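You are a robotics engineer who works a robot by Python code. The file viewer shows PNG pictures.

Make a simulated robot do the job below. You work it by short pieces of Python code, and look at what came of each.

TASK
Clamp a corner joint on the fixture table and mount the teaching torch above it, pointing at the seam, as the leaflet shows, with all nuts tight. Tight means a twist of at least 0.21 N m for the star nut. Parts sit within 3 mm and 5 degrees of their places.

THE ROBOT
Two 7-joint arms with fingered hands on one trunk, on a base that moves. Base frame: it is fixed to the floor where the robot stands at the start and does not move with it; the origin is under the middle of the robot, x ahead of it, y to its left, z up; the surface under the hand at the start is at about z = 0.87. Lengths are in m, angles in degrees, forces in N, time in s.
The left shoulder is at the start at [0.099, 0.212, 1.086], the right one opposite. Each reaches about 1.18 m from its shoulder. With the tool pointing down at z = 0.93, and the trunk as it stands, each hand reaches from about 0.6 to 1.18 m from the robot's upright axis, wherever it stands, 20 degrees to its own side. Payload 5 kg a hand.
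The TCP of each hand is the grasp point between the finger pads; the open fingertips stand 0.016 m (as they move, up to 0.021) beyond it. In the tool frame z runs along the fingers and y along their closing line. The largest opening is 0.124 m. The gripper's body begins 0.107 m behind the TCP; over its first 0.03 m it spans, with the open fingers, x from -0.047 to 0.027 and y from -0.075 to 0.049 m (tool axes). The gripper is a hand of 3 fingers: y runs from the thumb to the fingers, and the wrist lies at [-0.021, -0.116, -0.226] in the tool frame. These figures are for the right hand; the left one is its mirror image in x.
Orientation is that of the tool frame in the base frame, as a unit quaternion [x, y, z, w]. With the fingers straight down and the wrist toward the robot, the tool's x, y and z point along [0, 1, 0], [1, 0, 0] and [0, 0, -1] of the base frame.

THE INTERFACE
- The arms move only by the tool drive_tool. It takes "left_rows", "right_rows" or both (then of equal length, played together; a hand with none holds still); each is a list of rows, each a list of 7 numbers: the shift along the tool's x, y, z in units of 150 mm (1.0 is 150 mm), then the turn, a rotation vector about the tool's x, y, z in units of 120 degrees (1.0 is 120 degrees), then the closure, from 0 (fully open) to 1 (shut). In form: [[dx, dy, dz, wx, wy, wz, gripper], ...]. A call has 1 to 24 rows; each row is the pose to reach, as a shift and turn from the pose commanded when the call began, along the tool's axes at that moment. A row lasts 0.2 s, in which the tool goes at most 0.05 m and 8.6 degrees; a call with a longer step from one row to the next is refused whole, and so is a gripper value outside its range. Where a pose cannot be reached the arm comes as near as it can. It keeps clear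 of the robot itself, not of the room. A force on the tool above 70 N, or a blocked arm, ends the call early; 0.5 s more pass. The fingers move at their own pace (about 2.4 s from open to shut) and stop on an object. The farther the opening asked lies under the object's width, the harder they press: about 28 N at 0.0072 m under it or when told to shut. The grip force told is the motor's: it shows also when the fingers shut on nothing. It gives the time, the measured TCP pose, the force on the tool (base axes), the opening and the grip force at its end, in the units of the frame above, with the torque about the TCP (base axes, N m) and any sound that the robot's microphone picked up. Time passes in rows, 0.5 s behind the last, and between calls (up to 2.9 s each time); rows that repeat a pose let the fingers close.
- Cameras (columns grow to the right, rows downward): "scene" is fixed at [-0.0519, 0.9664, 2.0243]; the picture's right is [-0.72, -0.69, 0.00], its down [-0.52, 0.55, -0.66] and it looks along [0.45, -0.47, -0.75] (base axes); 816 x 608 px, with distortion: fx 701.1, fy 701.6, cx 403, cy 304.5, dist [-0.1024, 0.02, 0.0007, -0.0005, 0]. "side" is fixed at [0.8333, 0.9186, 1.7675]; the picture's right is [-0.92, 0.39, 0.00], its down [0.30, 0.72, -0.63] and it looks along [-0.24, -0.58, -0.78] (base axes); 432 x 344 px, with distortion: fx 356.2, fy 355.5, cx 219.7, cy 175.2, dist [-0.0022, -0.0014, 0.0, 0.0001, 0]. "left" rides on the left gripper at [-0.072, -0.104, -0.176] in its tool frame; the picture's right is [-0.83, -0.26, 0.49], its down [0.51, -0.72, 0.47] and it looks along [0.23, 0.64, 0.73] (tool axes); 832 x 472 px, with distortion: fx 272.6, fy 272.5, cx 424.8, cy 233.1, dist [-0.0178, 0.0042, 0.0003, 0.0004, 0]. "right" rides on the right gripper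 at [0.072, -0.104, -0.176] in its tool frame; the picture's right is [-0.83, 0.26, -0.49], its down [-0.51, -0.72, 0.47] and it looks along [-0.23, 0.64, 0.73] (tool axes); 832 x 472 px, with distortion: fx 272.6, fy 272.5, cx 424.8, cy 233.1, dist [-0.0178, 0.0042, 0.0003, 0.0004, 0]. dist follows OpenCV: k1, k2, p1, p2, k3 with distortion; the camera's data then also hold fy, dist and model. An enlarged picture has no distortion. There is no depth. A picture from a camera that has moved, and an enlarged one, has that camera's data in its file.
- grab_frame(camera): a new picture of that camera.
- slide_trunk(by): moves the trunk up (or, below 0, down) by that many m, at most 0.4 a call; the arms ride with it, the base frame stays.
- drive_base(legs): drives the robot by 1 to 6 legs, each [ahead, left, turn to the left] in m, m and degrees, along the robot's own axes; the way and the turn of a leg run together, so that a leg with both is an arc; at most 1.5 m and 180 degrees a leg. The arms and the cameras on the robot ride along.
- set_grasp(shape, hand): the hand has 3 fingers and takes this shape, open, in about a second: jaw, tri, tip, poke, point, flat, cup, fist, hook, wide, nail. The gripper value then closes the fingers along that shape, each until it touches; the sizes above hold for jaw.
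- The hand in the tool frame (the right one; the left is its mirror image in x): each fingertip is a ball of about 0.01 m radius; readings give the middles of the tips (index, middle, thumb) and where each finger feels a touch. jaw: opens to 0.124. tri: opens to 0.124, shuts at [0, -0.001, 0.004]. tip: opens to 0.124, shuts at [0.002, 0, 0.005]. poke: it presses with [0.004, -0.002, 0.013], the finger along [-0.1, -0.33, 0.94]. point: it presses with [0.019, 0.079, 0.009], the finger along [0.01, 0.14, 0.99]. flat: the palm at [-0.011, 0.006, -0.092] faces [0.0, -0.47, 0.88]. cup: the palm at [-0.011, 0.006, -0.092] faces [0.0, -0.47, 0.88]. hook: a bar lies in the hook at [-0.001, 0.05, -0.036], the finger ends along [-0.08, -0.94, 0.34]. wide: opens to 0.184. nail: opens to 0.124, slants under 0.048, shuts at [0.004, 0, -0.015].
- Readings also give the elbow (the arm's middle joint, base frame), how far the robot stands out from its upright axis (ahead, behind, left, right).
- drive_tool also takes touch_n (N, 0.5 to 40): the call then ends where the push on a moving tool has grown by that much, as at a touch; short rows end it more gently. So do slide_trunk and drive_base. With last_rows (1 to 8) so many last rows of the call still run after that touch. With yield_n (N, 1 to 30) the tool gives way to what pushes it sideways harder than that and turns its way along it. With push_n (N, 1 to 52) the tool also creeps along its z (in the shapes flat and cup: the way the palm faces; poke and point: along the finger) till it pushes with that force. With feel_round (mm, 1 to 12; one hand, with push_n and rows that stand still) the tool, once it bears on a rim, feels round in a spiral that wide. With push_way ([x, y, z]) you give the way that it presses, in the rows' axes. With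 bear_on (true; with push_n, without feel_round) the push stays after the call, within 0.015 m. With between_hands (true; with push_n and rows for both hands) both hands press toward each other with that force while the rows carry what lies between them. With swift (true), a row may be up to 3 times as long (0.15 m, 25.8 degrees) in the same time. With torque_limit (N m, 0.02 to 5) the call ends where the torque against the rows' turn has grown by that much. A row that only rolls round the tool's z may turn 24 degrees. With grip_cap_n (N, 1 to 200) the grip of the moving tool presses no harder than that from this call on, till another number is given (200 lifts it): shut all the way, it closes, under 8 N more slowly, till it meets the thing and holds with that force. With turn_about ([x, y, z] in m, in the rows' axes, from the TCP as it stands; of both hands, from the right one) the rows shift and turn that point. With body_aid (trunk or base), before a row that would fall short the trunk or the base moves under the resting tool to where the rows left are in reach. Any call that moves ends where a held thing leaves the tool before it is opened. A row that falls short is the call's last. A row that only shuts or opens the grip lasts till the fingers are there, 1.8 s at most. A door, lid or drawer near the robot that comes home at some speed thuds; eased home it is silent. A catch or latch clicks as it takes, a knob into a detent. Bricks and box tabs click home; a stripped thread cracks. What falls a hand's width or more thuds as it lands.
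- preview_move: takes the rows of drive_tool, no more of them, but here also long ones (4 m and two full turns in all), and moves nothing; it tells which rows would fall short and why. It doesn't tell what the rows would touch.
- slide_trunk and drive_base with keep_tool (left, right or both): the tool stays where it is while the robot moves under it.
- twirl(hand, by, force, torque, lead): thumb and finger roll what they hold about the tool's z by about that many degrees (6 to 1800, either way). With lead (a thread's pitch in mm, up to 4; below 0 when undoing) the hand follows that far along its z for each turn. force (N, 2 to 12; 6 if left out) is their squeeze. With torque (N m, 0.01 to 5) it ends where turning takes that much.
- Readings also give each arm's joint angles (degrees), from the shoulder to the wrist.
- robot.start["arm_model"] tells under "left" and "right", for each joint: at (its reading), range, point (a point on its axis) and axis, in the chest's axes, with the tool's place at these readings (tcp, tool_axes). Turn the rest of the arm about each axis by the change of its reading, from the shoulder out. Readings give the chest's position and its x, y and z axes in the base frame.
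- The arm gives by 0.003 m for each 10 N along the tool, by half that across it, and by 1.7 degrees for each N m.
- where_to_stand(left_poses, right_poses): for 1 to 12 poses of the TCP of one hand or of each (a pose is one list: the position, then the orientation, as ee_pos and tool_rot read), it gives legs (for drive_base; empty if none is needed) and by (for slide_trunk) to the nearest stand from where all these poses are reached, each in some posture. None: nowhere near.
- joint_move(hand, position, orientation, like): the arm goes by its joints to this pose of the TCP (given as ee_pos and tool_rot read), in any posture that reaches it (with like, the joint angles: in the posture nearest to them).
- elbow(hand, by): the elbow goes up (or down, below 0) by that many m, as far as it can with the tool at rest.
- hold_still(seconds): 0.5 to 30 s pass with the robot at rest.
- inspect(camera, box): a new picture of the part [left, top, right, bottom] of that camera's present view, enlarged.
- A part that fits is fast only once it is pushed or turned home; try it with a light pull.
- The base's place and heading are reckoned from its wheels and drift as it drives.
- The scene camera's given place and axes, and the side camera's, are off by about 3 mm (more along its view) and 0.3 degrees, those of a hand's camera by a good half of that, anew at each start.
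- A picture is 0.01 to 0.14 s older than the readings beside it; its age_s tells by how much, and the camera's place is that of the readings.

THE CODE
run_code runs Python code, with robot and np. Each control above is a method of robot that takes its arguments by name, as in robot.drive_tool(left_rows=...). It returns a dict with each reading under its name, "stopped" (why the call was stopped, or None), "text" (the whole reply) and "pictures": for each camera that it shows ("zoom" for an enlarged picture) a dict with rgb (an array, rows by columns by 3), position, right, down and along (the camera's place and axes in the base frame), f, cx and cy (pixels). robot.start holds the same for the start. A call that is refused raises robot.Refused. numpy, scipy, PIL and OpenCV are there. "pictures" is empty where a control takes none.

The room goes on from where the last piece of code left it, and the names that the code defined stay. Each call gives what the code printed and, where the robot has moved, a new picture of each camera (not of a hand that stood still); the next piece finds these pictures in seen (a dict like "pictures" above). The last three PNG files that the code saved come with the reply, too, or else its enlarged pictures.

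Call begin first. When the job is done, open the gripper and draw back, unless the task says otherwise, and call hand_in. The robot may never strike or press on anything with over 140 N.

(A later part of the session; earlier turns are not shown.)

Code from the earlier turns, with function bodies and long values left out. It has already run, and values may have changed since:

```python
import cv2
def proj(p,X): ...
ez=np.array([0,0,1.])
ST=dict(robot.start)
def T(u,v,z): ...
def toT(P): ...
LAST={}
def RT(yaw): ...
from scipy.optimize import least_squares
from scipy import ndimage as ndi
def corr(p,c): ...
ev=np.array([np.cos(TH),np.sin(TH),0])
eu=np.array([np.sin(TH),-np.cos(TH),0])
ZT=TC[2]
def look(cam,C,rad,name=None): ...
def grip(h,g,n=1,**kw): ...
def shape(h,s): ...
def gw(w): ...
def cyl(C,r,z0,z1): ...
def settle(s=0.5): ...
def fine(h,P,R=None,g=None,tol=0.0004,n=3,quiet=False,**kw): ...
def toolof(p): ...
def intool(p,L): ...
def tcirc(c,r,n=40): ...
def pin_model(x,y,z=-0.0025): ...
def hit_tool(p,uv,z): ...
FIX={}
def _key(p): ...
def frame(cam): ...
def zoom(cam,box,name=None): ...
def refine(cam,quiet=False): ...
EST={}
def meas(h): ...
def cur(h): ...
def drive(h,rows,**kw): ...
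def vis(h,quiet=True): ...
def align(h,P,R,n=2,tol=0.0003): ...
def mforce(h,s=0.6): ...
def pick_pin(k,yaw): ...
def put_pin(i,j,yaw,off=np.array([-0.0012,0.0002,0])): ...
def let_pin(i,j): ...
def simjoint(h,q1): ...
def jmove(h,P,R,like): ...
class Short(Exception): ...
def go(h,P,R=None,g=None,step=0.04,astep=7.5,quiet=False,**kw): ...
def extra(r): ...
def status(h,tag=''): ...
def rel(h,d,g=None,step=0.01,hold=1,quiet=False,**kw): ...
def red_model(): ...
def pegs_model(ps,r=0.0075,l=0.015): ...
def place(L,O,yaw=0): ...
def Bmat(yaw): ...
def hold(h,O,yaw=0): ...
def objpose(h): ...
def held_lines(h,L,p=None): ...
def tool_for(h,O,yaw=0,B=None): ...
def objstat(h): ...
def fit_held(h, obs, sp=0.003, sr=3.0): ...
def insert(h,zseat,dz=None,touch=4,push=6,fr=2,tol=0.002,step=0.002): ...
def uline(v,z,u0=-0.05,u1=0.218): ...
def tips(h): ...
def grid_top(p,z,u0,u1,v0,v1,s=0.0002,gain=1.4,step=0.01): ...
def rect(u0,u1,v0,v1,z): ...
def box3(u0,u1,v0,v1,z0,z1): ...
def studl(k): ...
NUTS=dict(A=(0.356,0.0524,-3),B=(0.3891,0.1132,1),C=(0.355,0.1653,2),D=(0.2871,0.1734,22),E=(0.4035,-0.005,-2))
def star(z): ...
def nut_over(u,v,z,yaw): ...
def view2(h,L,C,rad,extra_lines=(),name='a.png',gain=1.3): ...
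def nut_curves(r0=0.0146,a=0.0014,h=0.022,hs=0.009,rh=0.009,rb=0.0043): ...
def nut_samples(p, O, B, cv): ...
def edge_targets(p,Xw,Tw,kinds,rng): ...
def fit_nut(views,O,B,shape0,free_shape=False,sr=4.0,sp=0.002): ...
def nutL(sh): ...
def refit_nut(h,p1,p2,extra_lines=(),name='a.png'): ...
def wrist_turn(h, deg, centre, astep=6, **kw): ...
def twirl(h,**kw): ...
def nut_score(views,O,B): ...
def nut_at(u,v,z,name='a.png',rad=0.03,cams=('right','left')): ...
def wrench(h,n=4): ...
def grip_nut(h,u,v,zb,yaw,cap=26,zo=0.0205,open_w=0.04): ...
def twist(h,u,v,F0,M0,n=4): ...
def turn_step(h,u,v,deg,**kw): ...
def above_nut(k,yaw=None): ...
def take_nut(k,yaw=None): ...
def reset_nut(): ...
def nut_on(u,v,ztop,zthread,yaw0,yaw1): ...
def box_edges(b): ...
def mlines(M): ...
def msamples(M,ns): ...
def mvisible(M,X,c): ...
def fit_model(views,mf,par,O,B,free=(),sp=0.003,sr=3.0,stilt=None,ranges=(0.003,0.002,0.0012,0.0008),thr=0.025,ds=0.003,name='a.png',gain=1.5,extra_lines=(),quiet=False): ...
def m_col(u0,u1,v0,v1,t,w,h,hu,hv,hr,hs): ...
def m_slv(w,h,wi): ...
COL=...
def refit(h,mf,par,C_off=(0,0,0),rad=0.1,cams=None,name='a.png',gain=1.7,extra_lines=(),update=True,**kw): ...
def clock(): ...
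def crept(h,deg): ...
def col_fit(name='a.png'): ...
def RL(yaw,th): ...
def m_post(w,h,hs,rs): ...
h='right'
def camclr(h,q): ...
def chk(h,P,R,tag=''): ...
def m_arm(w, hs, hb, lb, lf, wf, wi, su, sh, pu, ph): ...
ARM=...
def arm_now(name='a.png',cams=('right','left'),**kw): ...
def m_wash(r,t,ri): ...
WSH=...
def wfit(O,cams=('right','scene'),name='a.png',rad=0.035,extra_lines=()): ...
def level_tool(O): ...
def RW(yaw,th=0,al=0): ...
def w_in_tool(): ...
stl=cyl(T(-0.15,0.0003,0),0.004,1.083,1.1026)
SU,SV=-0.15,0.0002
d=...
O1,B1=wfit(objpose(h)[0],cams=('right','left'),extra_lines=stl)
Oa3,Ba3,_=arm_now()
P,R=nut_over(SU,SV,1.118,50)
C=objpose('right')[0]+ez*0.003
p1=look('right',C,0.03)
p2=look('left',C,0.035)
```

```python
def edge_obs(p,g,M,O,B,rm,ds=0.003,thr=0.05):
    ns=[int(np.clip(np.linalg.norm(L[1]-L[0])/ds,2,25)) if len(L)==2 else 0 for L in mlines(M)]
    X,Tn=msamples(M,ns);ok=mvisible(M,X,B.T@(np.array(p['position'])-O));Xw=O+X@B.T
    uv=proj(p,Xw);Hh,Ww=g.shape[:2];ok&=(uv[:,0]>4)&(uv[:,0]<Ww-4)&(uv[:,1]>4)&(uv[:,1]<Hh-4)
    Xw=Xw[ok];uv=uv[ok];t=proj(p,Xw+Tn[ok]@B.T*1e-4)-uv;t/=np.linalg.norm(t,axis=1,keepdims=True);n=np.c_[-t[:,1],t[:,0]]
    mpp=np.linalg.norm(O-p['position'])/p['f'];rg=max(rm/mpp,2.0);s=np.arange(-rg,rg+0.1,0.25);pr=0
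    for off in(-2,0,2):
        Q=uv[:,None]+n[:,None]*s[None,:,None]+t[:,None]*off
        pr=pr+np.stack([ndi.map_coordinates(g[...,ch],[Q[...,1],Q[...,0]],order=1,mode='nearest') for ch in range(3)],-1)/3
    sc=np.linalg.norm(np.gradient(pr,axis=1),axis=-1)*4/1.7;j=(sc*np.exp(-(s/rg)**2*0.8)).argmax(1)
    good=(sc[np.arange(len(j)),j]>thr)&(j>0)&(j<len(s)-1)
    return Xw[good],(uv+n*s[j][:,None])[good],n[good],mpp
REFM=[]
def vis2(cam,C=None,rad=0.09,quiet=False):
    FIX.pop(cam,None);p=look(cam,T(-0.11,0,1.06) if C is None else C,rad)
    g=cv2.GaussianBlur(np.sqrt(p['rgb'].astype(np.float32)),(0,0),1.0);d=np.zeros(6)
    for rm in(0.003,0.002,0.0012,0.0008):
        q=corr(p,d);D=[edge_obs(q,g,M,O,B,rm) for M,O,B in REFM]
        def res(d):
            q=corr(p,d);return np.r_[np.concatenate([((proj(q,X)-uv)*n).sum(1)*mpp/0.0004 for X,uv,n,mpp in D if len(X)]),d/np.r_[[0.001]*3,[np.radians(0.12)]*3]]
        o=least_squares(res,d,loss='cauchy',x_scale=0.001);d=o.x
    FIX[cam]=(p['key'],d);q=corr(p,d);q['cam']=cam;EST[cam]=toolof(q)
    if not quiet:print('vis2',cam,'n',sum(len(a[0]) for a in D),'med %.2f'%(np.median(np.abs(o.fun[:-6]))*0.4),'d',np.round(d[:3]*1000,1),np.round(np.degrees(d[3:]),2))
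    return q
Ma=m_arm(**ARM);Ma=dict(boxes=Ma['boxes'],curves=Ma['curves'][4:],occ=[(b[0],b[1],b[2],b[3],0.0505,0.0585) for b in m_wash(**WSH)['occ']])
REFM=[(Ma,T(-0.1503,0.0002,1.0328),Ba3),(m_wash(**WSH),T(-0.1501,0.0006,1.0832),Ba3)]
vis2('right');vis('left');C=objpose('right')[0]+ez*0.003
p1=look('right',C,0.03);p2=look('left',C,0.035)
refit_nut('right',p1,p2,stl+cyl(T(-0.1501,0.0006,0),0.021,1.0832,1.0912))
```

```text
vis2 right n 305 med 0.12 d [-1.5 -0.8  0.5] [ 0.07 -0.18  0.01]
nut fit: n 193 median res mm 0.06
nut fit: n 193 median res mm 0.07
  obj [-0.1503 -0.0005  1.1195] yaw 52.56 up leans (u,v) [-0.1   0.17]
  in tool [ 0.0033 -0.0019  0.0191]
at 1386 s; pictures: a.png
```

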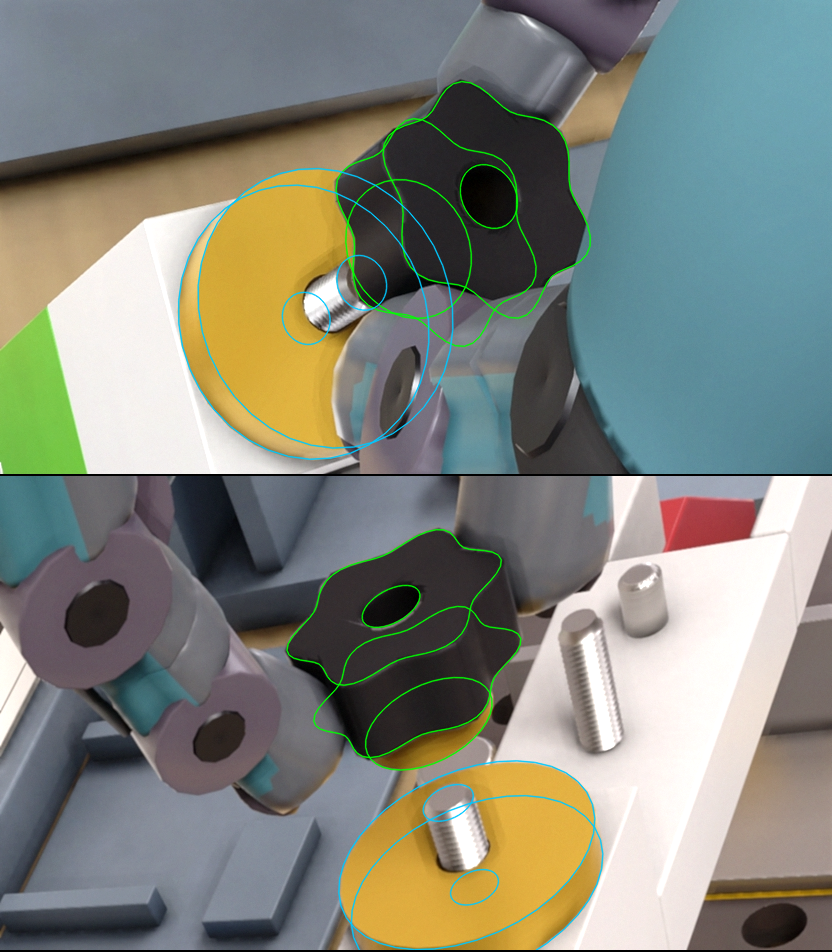

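```python
_vis0=vis;USE2={'right'}
def vis(h,quiet=True):
    return vis2(h,quiet=quiet) if h in USE2 else _vis0(h,quiet)
P,R=nut_over(SU,SV+0.0001,1.1065,60);go(h,P,R,step=0.005,quiet=True);vis(h)
C=objpose(h)[0]+ez*0.003;refit_nut(h,look('right',C,0.03),look('left',C,0.035),stl)
P,R=nut_over(SU,SV+0.0001,1.1055,60);align(h,P,R);objstat(h)
O=toT(objpose(h)[0])
r=rel(h,(SU-O[0],SV-O[1],-0.015),step=0.001,touch_n=2.5);vis(h);objstat(h);print(mforce(h))
print(nut_at(SU,SV,objpose(h)[0][2]))
```

```text
nut fit: n 189 median res mm 0.20
nut fit: n 190 median res mm 0.18
  obj [-0.1499  0.0008  1.1075] yaw 66.77 up leans (u,v) [ 0.97 -2.34]
  in tool [ 0.0024 -0.0015  0.0184]
aligned right T [-0.1503  0.0039  1.1238] yaw 60.1 tilt [ 0.8 -2. ] F [ 0.4 -0.4  1. ] M [-0.02 -0.    0.  ] w 0.0248 gf 12.3 
  obj [-0.15    0.0003  1.1056] yaw 66.49 up leans (u,v) [0.09 0.06]
 right T [-0.1497  0.0025  1.1134] yaw 60.0 tilt [ 0.6 -2. ] F [-0.9  0.  -0.1] M [0.02 0.1  0.  ] w 0.0249 gf 12.5 STOP: stopped in row 12 (right hand): the force on the tool changed by as much as was asked; the comm
  obj [-0.1503  0.0002  1.0955] yaw 66.46 up leans (u,v) [ 0.17 -0.07]
[-0.258   0.2075 -0.7   ]
nut at [-0.1506  0.0001  1.0948] yaw 4.8 lean [1.2 0.2] score 0.18
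(array([-0.1506,  0.0001,  1.0948]), np.float64(4.834798888204798))
at 1392 s; pictures: scene, right, side, a.png
```

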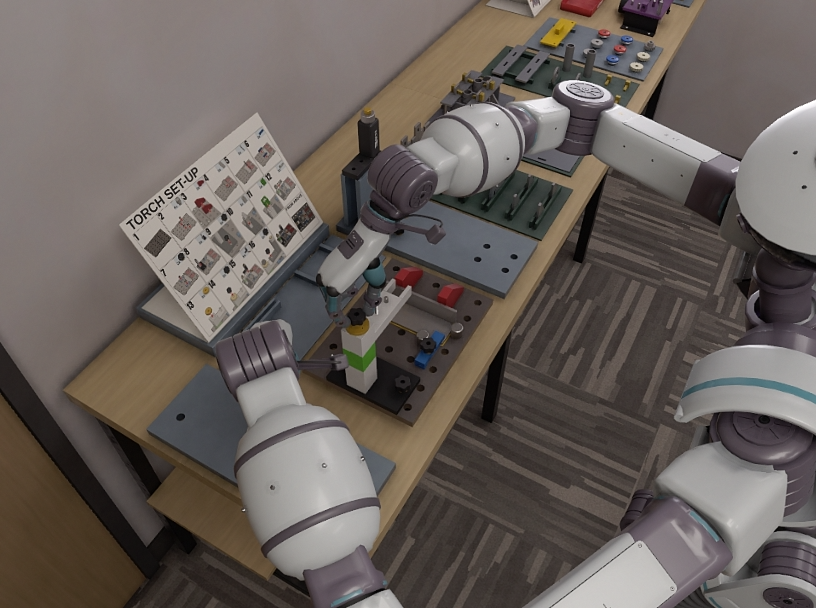

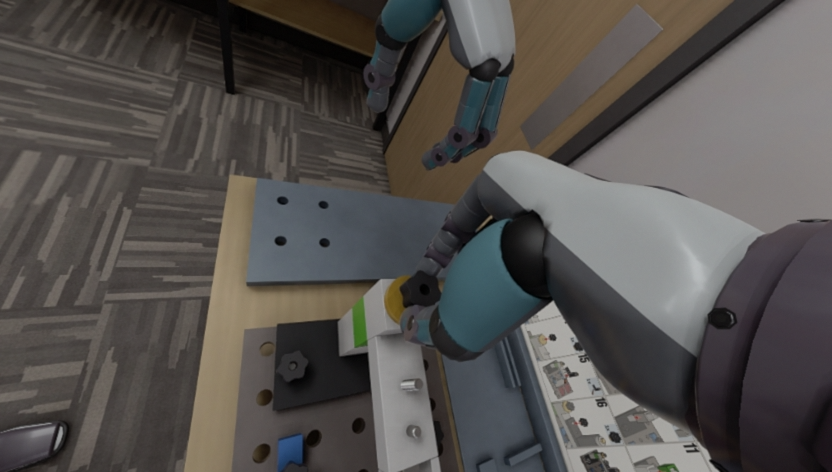

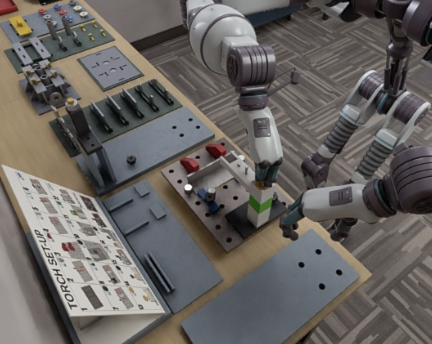

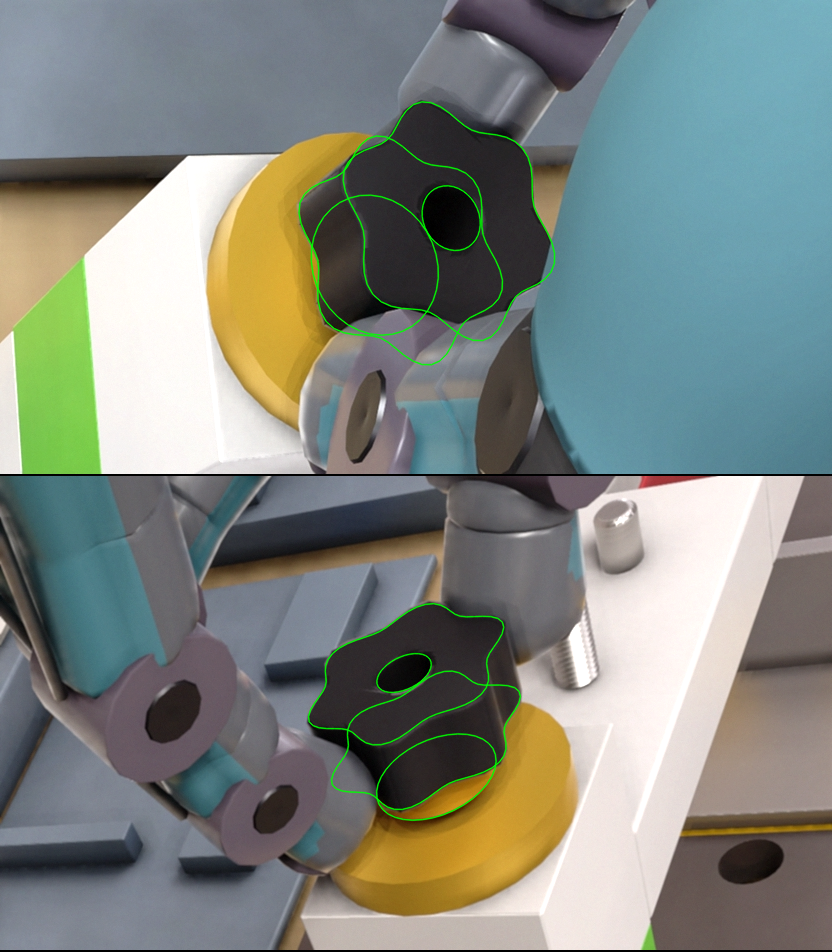

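```python
u,v=SU,SV
rel(h,(0,0,-0.0005),quiet=True)
turn_step(h,u,v,30,astep=5,dz=-0.0002,torque_limit=0.2);vis(h);status(h);print(mforce(h))
R=RT(30); go(h,T(u,v,1.1145)-R@np.array([0.002,-0.0004,0]),R,step=0.001)
twirl(h,by=360,force=8,torque=0.1,lead=1.5)
print(nut_at(u,v,1.093))
```

```text
right T [-0.1487  0.0035  1.1132] yaw 30.1 tilt [ 0. -2.] F [-1.1  1.4  0.1] M [0.11 0.08 0.01] w 0.0256 gf 12.0 
[-2.5672  1.4543  0.4   ]
 right T [-0.1485  0.0016  1.1145] yaw 30.0 tilt [-0. -0.] F [-3.6  3.5 -1.3] M [0.06 0.08 0.02] w 0.0256 gf 11.7 
   >> fingers rolled: 358.0 | strokes: 9
 right T [-0.1477  0.0016  1.113 ] yaw 29.8 tilt [-0.1 -0.2] F [ 1.2 -0.4 -0.3] M [ 0.   -0.03  0.02] w 0.0322 gf 0.0 
nut at [-0.1502  0.0002  1.0928] yaw 57.7 lean [0.7 0. ] score 0.23
(array([-0.1502,  0.0002,  1.0928]), np.float64(57.721458379243295))
at 1414 s; pictures: scene, right, side, a.png
```

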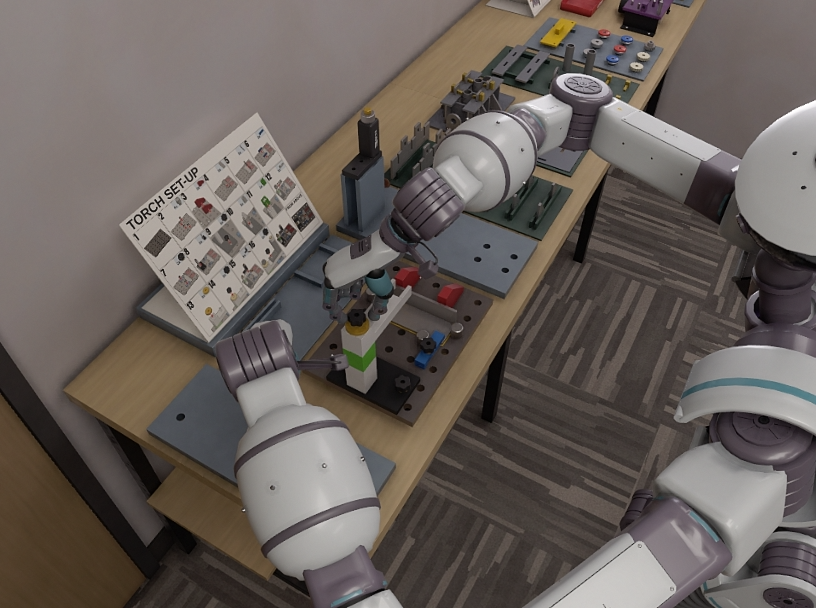

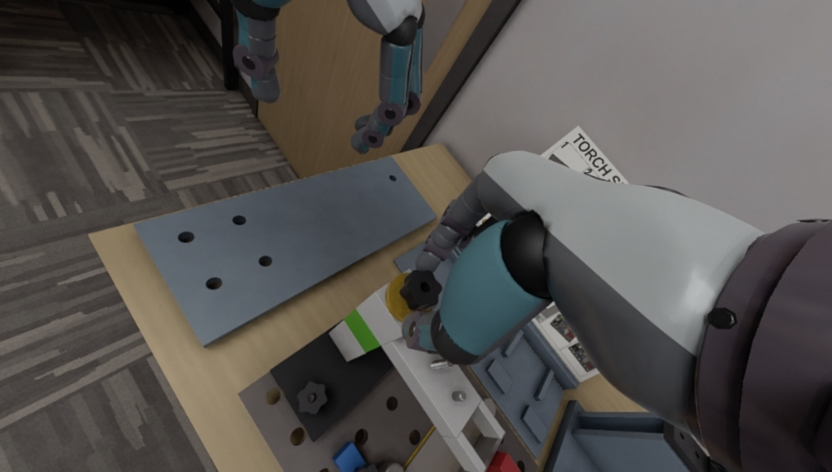

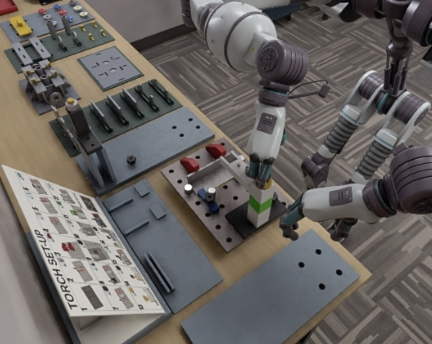

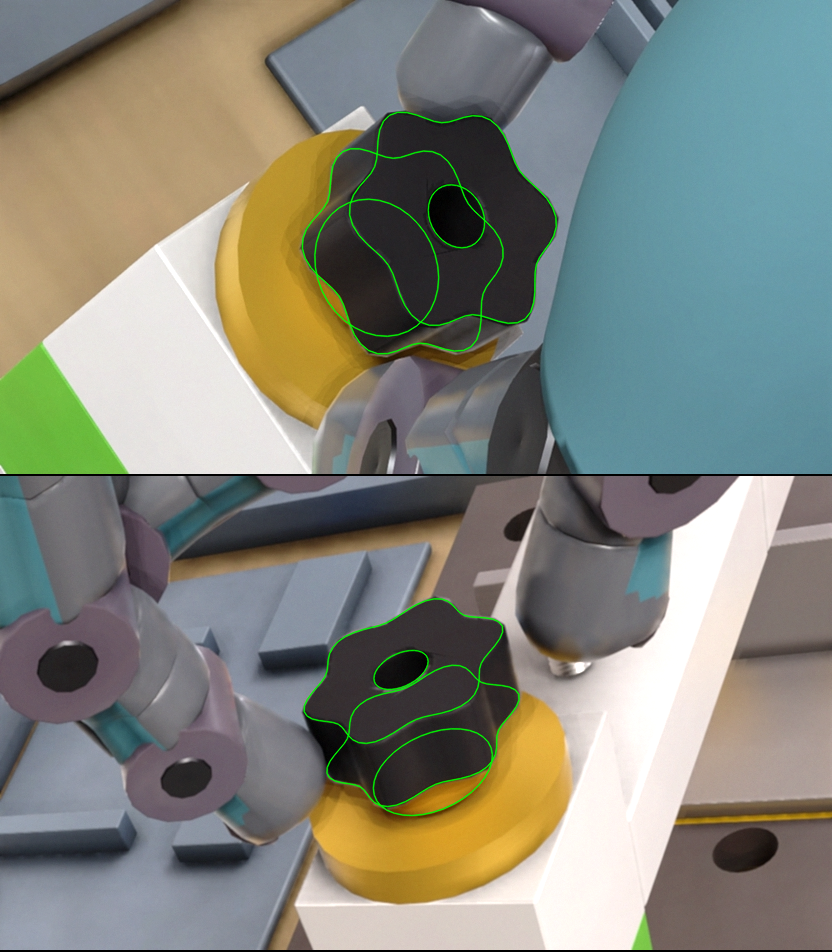

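```python
twirl(h,by=440,force=8,torque=0.1,lead=1.5)
pos,ly=nut_at(u,v,1.0912,name='b.png')
_vis0('left');O,B=T(-0.15,0.0002,1.033),Bmat(-0.3);C=O+B@np.array([0.065,0,0.025])
_=fit_model([look('left',C,0.085),look('side',C,0.085),look('scene',C,0.085)],m_arm,ARM,O,B,gain=1.2,name='a.png')
```

```text
>> left_mean force: [0.01, -0.07, -0.02] | right_mean force: [1.35, 0.42, 0.07] | fingers rolled: 438.0 | strokes: 12 | stopped: the twist at the wrist rose to the torque asked for
 right T [-0.1482  0.0014  1.1117] yaw 29.8 tilt [-0.1 -0.2] F [ 0.4 -0.4  0. ] M [-0.01  0.    0.01] w 0.0287 gf 0.1 STOP: the twist at the wrist rose to the torque asked for
nut at [-0.1495  0.0005  1.0902] yaw 12.7 lean [0.6 0.1] score 0.24
fit [-0.1505  0.0004  1.033 ] yaw -1.06 lean [-0.01 -0.09] n [278, 379, 323] med mm 0.12 {}
at 1441 s; pictures: scene, side, b.png, a.png
```

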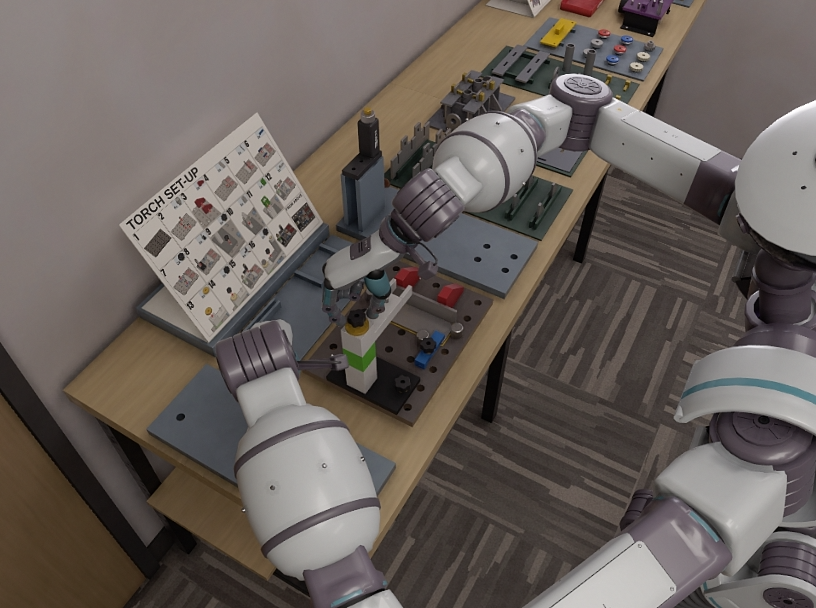

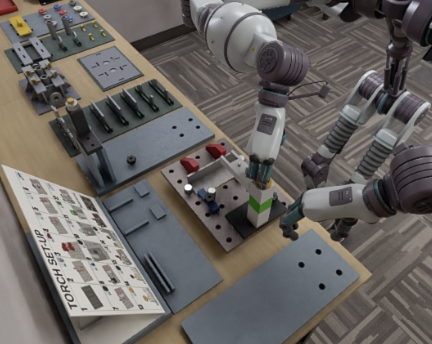

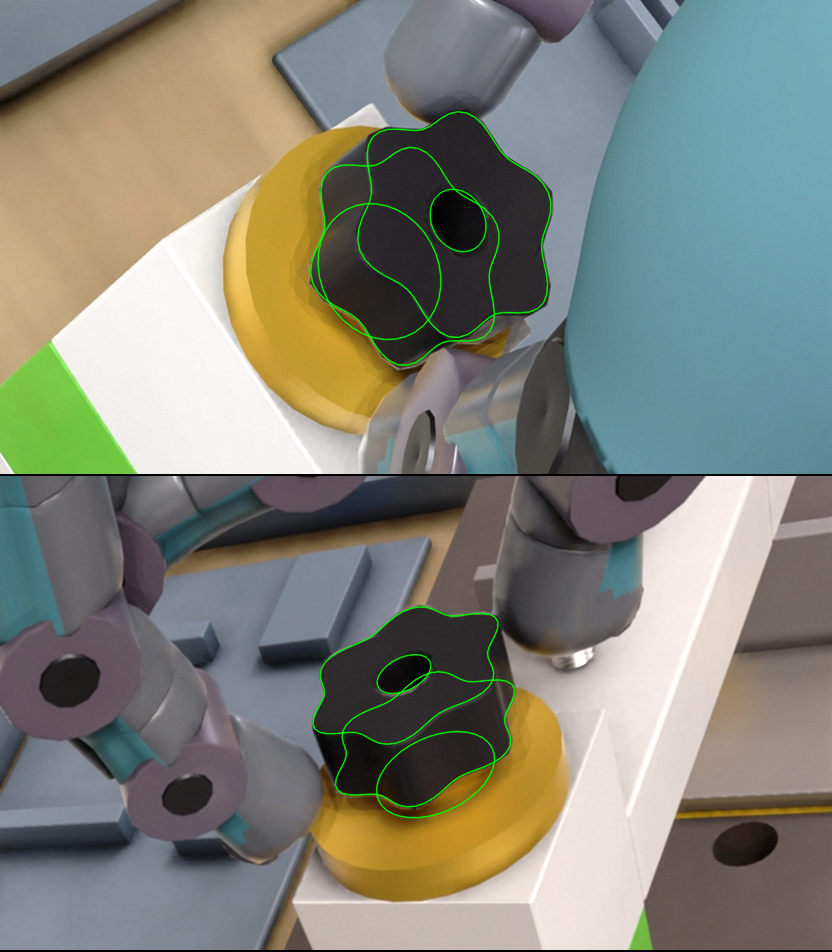

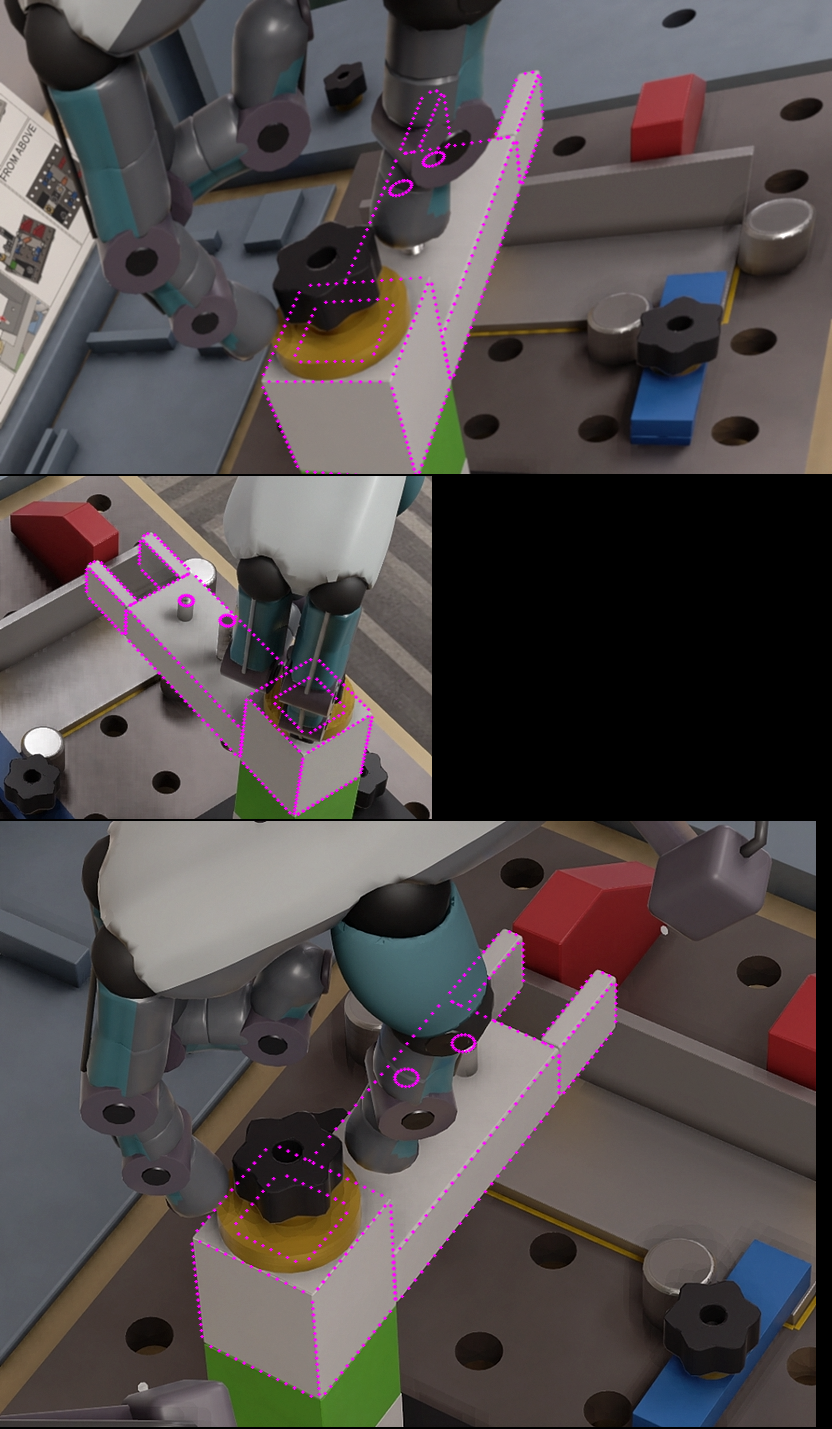

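```python
rel(h,(0,0,0.05),step=0.01,g=gw(0.044),quiet=True)
USE2=set()
go(h,T(0.03,0.02,1.16),15)
Oa3,Ba3,_=arm_now()
C=T(-0.13,-0.01,0.93)
Mb=lambda **k:dict(boxes=[m_col(**k)['boxes'][0]],occ=[(-0.021,0.021,-0.021,0.021,0.012,0.18),(0.02,0.152,-0.021,0.021,0.127,0.151)])
Ob,Bb,_=fit_model([look('left',C,0.11),look('right',C,0.11)],Mb,COL,T(-0.15,0.0005,ZT+0.0008),Bmat(-0.5),name='b.png',gain=1.8,stilt=0.2)
```

```text
right T [0.0294 0.0192 1.1604] yaw 14.8 tilt [ 0.1 -0.3] F [-0.1 -1.4  0.6] M [-0.02  0.   -0.02] w 0.0422 gf 0.2 
fit [-0.15    0.0007  1.0324] yaw -1.08 lean [-0.12 -0.17] n [386, 321] med mm 0.11 {}
fit [-0.1504  0.001   0.9067] yaw -0.29 lean [ 0.02 -0.62] n [142, 100] med mm 0.13 {}
at 1444 s; pictures: scene, right, side, a.png, b.png
```

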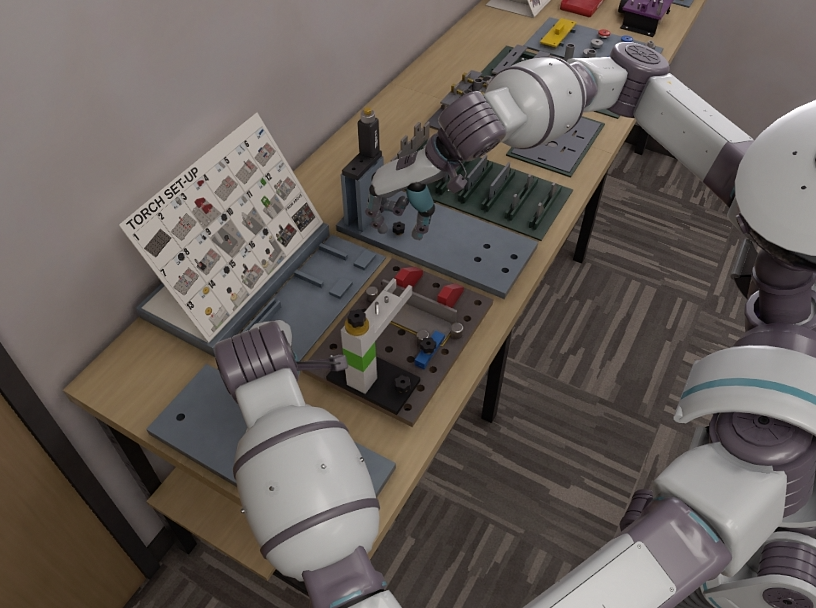

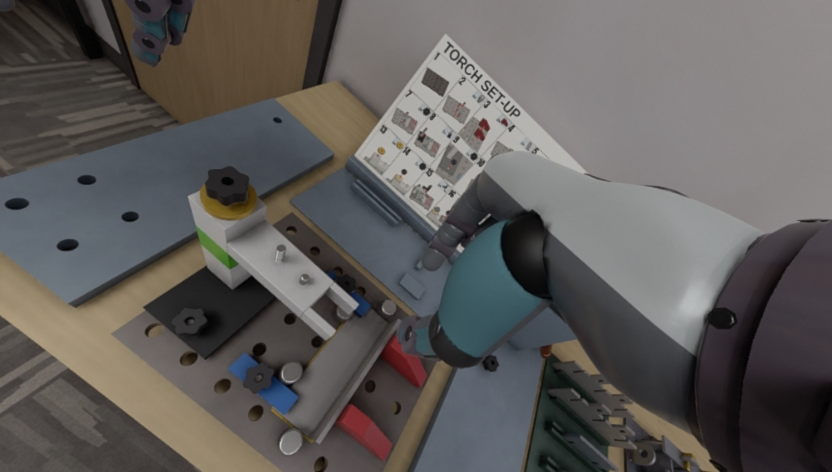

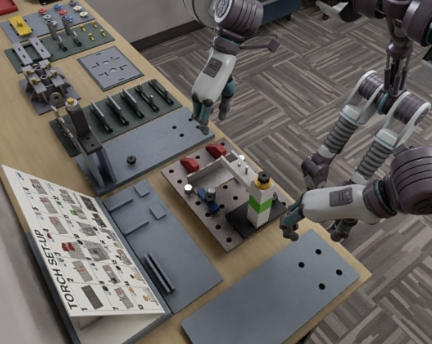

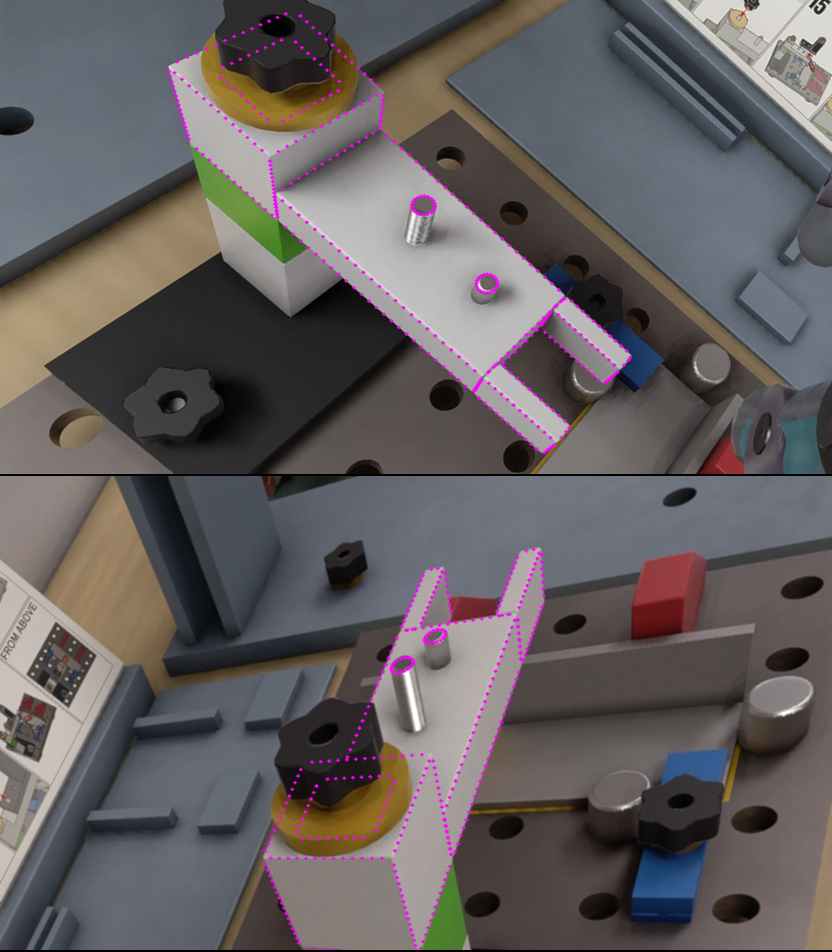

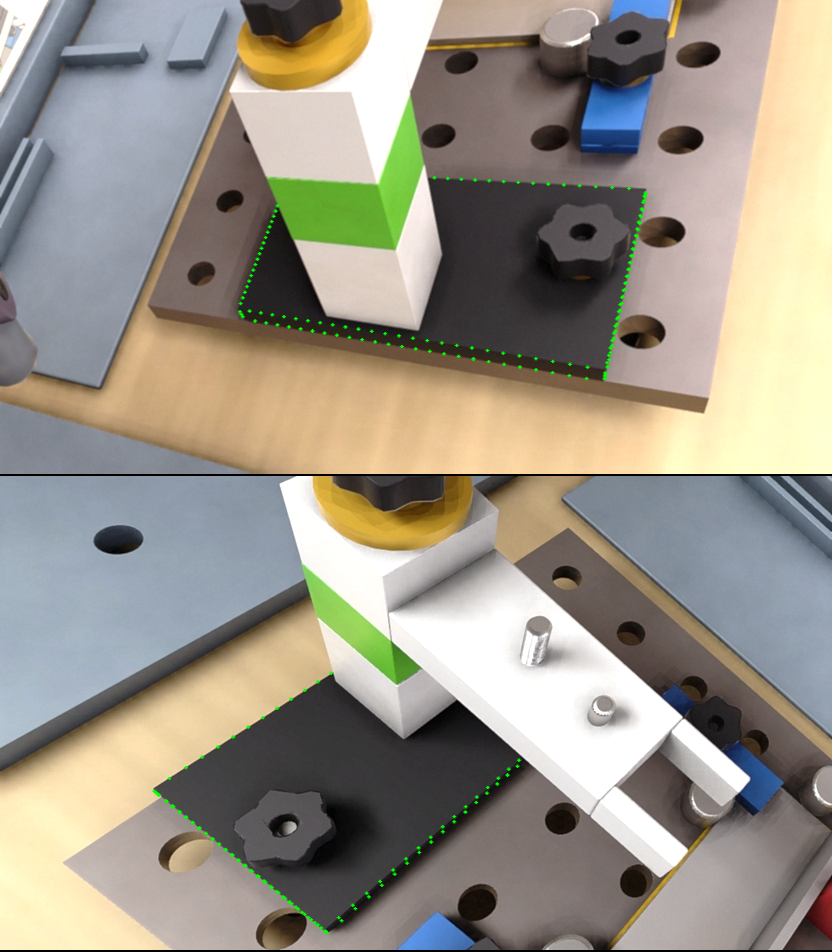

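```python
def arm_yaw(cams=('left','side','scene'),name=None):
    O,B=Oa3,Ba3;C=O+B@np.array([0.075,0,0.02])
    O1,B1,_=fit_model([look(c,C,0.085) for c in cams],m_arm,ARM,O,B,gain=1.2,name=name,quiet=True)
    return np.degrees(np.arctan2(B1[:,0]@ev,B1[:,0]@eu)),toT(O1)
grip(h,gw(0.060),3)
go(h,T(-0.012,0.0,1.09),0,step=0.02,quiet=True)
r=rel(h,(0,0,-0.042),step=0.004,touch_n=3);assert not r['stopped']
print(ST['right_fingertips'],arm_yaw())
rel(h,(0,0.005,0),step=0.002,quiet=True)
for k in range(14):
    rel(h,(0,0.0007,0),quiet=True);F=mforce(h);y,O=arm_yaw();print(np.round(toT(cur(h)[0]),4),np.round(F,1),'arm yaw %.2f'%y,O)
    if y>-0.05 or abs(F[1])>6:break
```

```text
right T [-0.0117 -0.      1.0481] yaw 0.0 tilt [-0.1  0. ] F [0.  0.5 0.3] M [-0.01  0.03 -0.01] w 0.0577 gf 0.0 
[[0.0001, 0.0401, 0.0054], [-0.0136, -0.0043, -0.0576], [0.0004, -0.0419, 0.003]] (np.float64(-1.02683329065118), array([-0.1506,  0.0005,  1.0333]))
[-0.0117  0.0057  1.0481] [0.  0.  0.1] arm yaw -1.02 [-0.1507  0.0005  1.0333]
[-0.0117  0.0064  1.0481] [-0.4  0.   0.2] arm yaw -1.01 [-0.1507  0.0005  1.0333]
[-0.0117  0.0071  1.0481] [0.1 0.1 0.1] arm yaw -1.01 [-0.1507  0.0005  1.0333]
[-0.0117  0.0078  1.0481] [-0.   0.1 -0.2] arm yaw -0.89 [-0.1508  0.0004  1.0332]
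[-0.0117  0.0085  1.0481] [ 0.4 -0.5 -0.5] arm yaw -0.80 [-0.1508  0.0005  1.0333]
[-0.0117  0.0092  1.0481] [-0.1 -0.5 -0.2] arm yaw -0.65 [-0.1508  0.0005  1.0332]
[-0.0117  0.0099  1.0481] [-0.6 -1.4  0. ] arm yaw -0.44 [-0.1509  0.0004  1.0332]
[-0.0117  0.0106  1.0481] [-0.1 -1.4 -0.1] arm yaw -0.43 [-0.1509  0.0004  1.0331]
[-0.0117  0.0113  1.0481] [-0.6 -1.6 -0.1] arm yaw -0.31 [-0.1509  0.0004  1.0331]
[-0.0117  0.012   1.0481] [-0.4 -2.2 -0. ] arm yaw -0.14 [-0.1509  0.0004  1.0332]
[-0.0117  0.0127  1.0481] [ 0.9 -3.  -0.1] arm yaw 0.07 [-0.1509  0.0005  1.0332]
at 1463 s; pictures: scene, right, side, 2575_zoom.png, 2577_zoom.png, 2579_zoom.png
```

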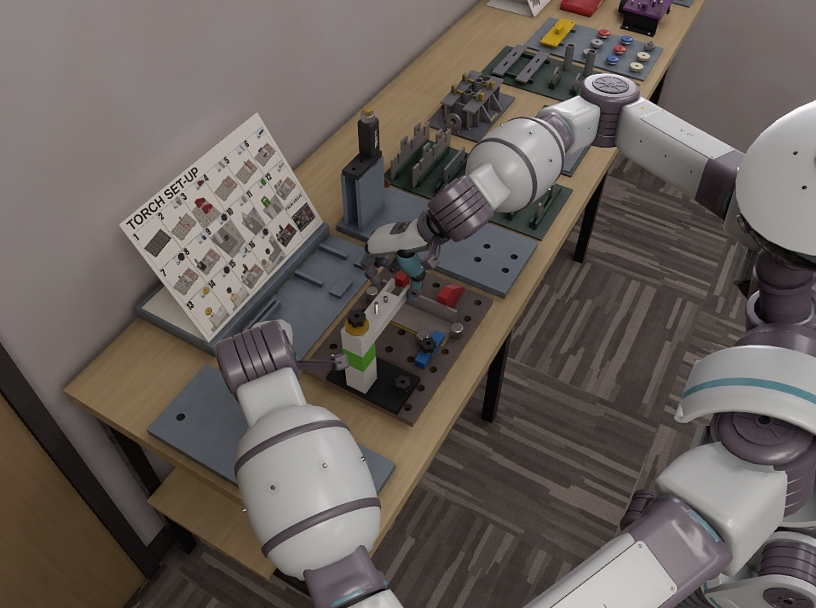

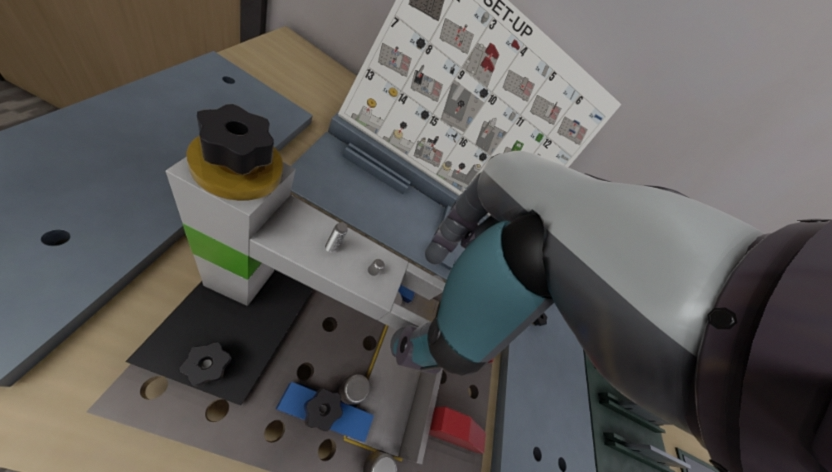

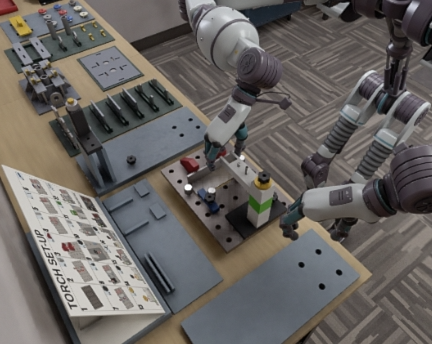

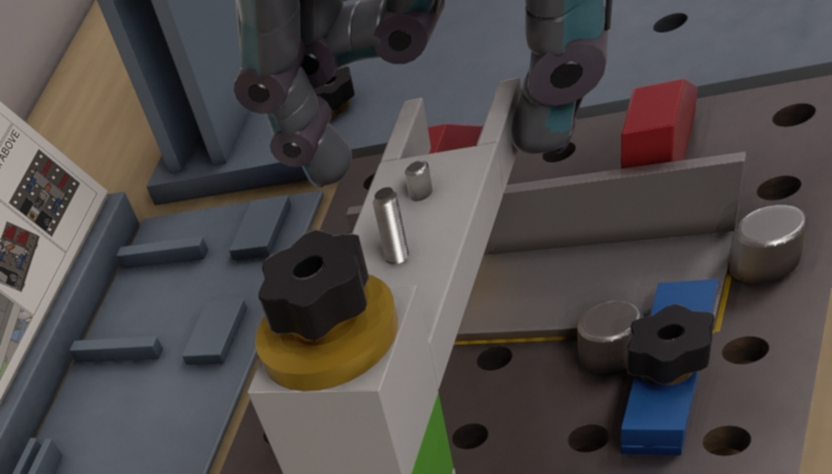

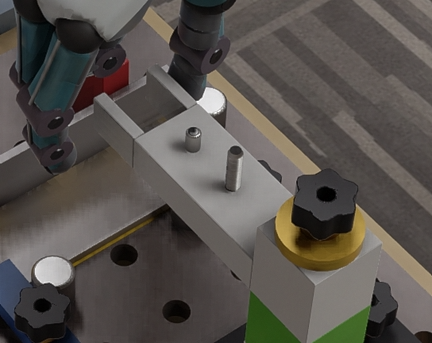

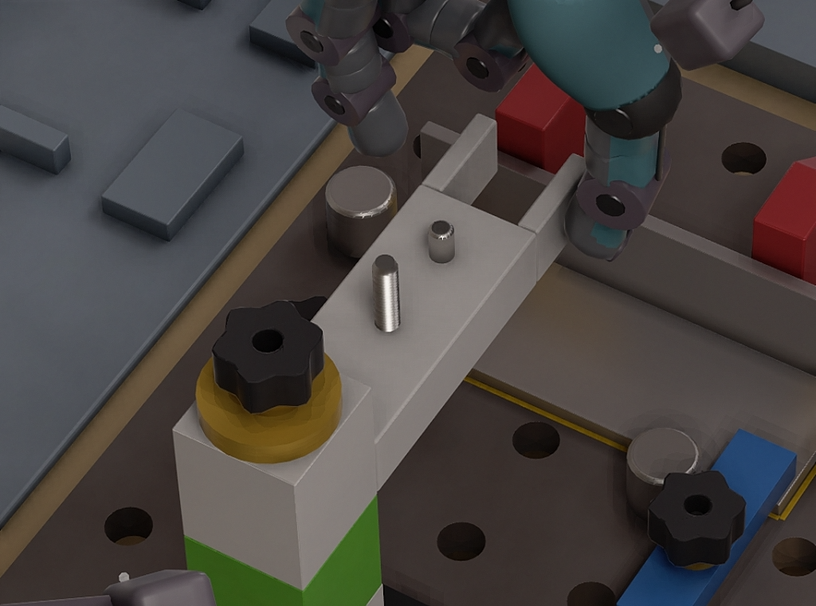

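```python
rel(h,(0,-0.008,0),step=0.002,quiet=True);print(mforce(h));print(arm_yaw(name='a.png'))
```

```text
[-0.507   0.0318  0.19  ]
(np.float64(-0.5412584195951724), array([-0.1509,  0.0004,  1.0333]))
at 1465 s; pictures: scene, right, side, a.png
```

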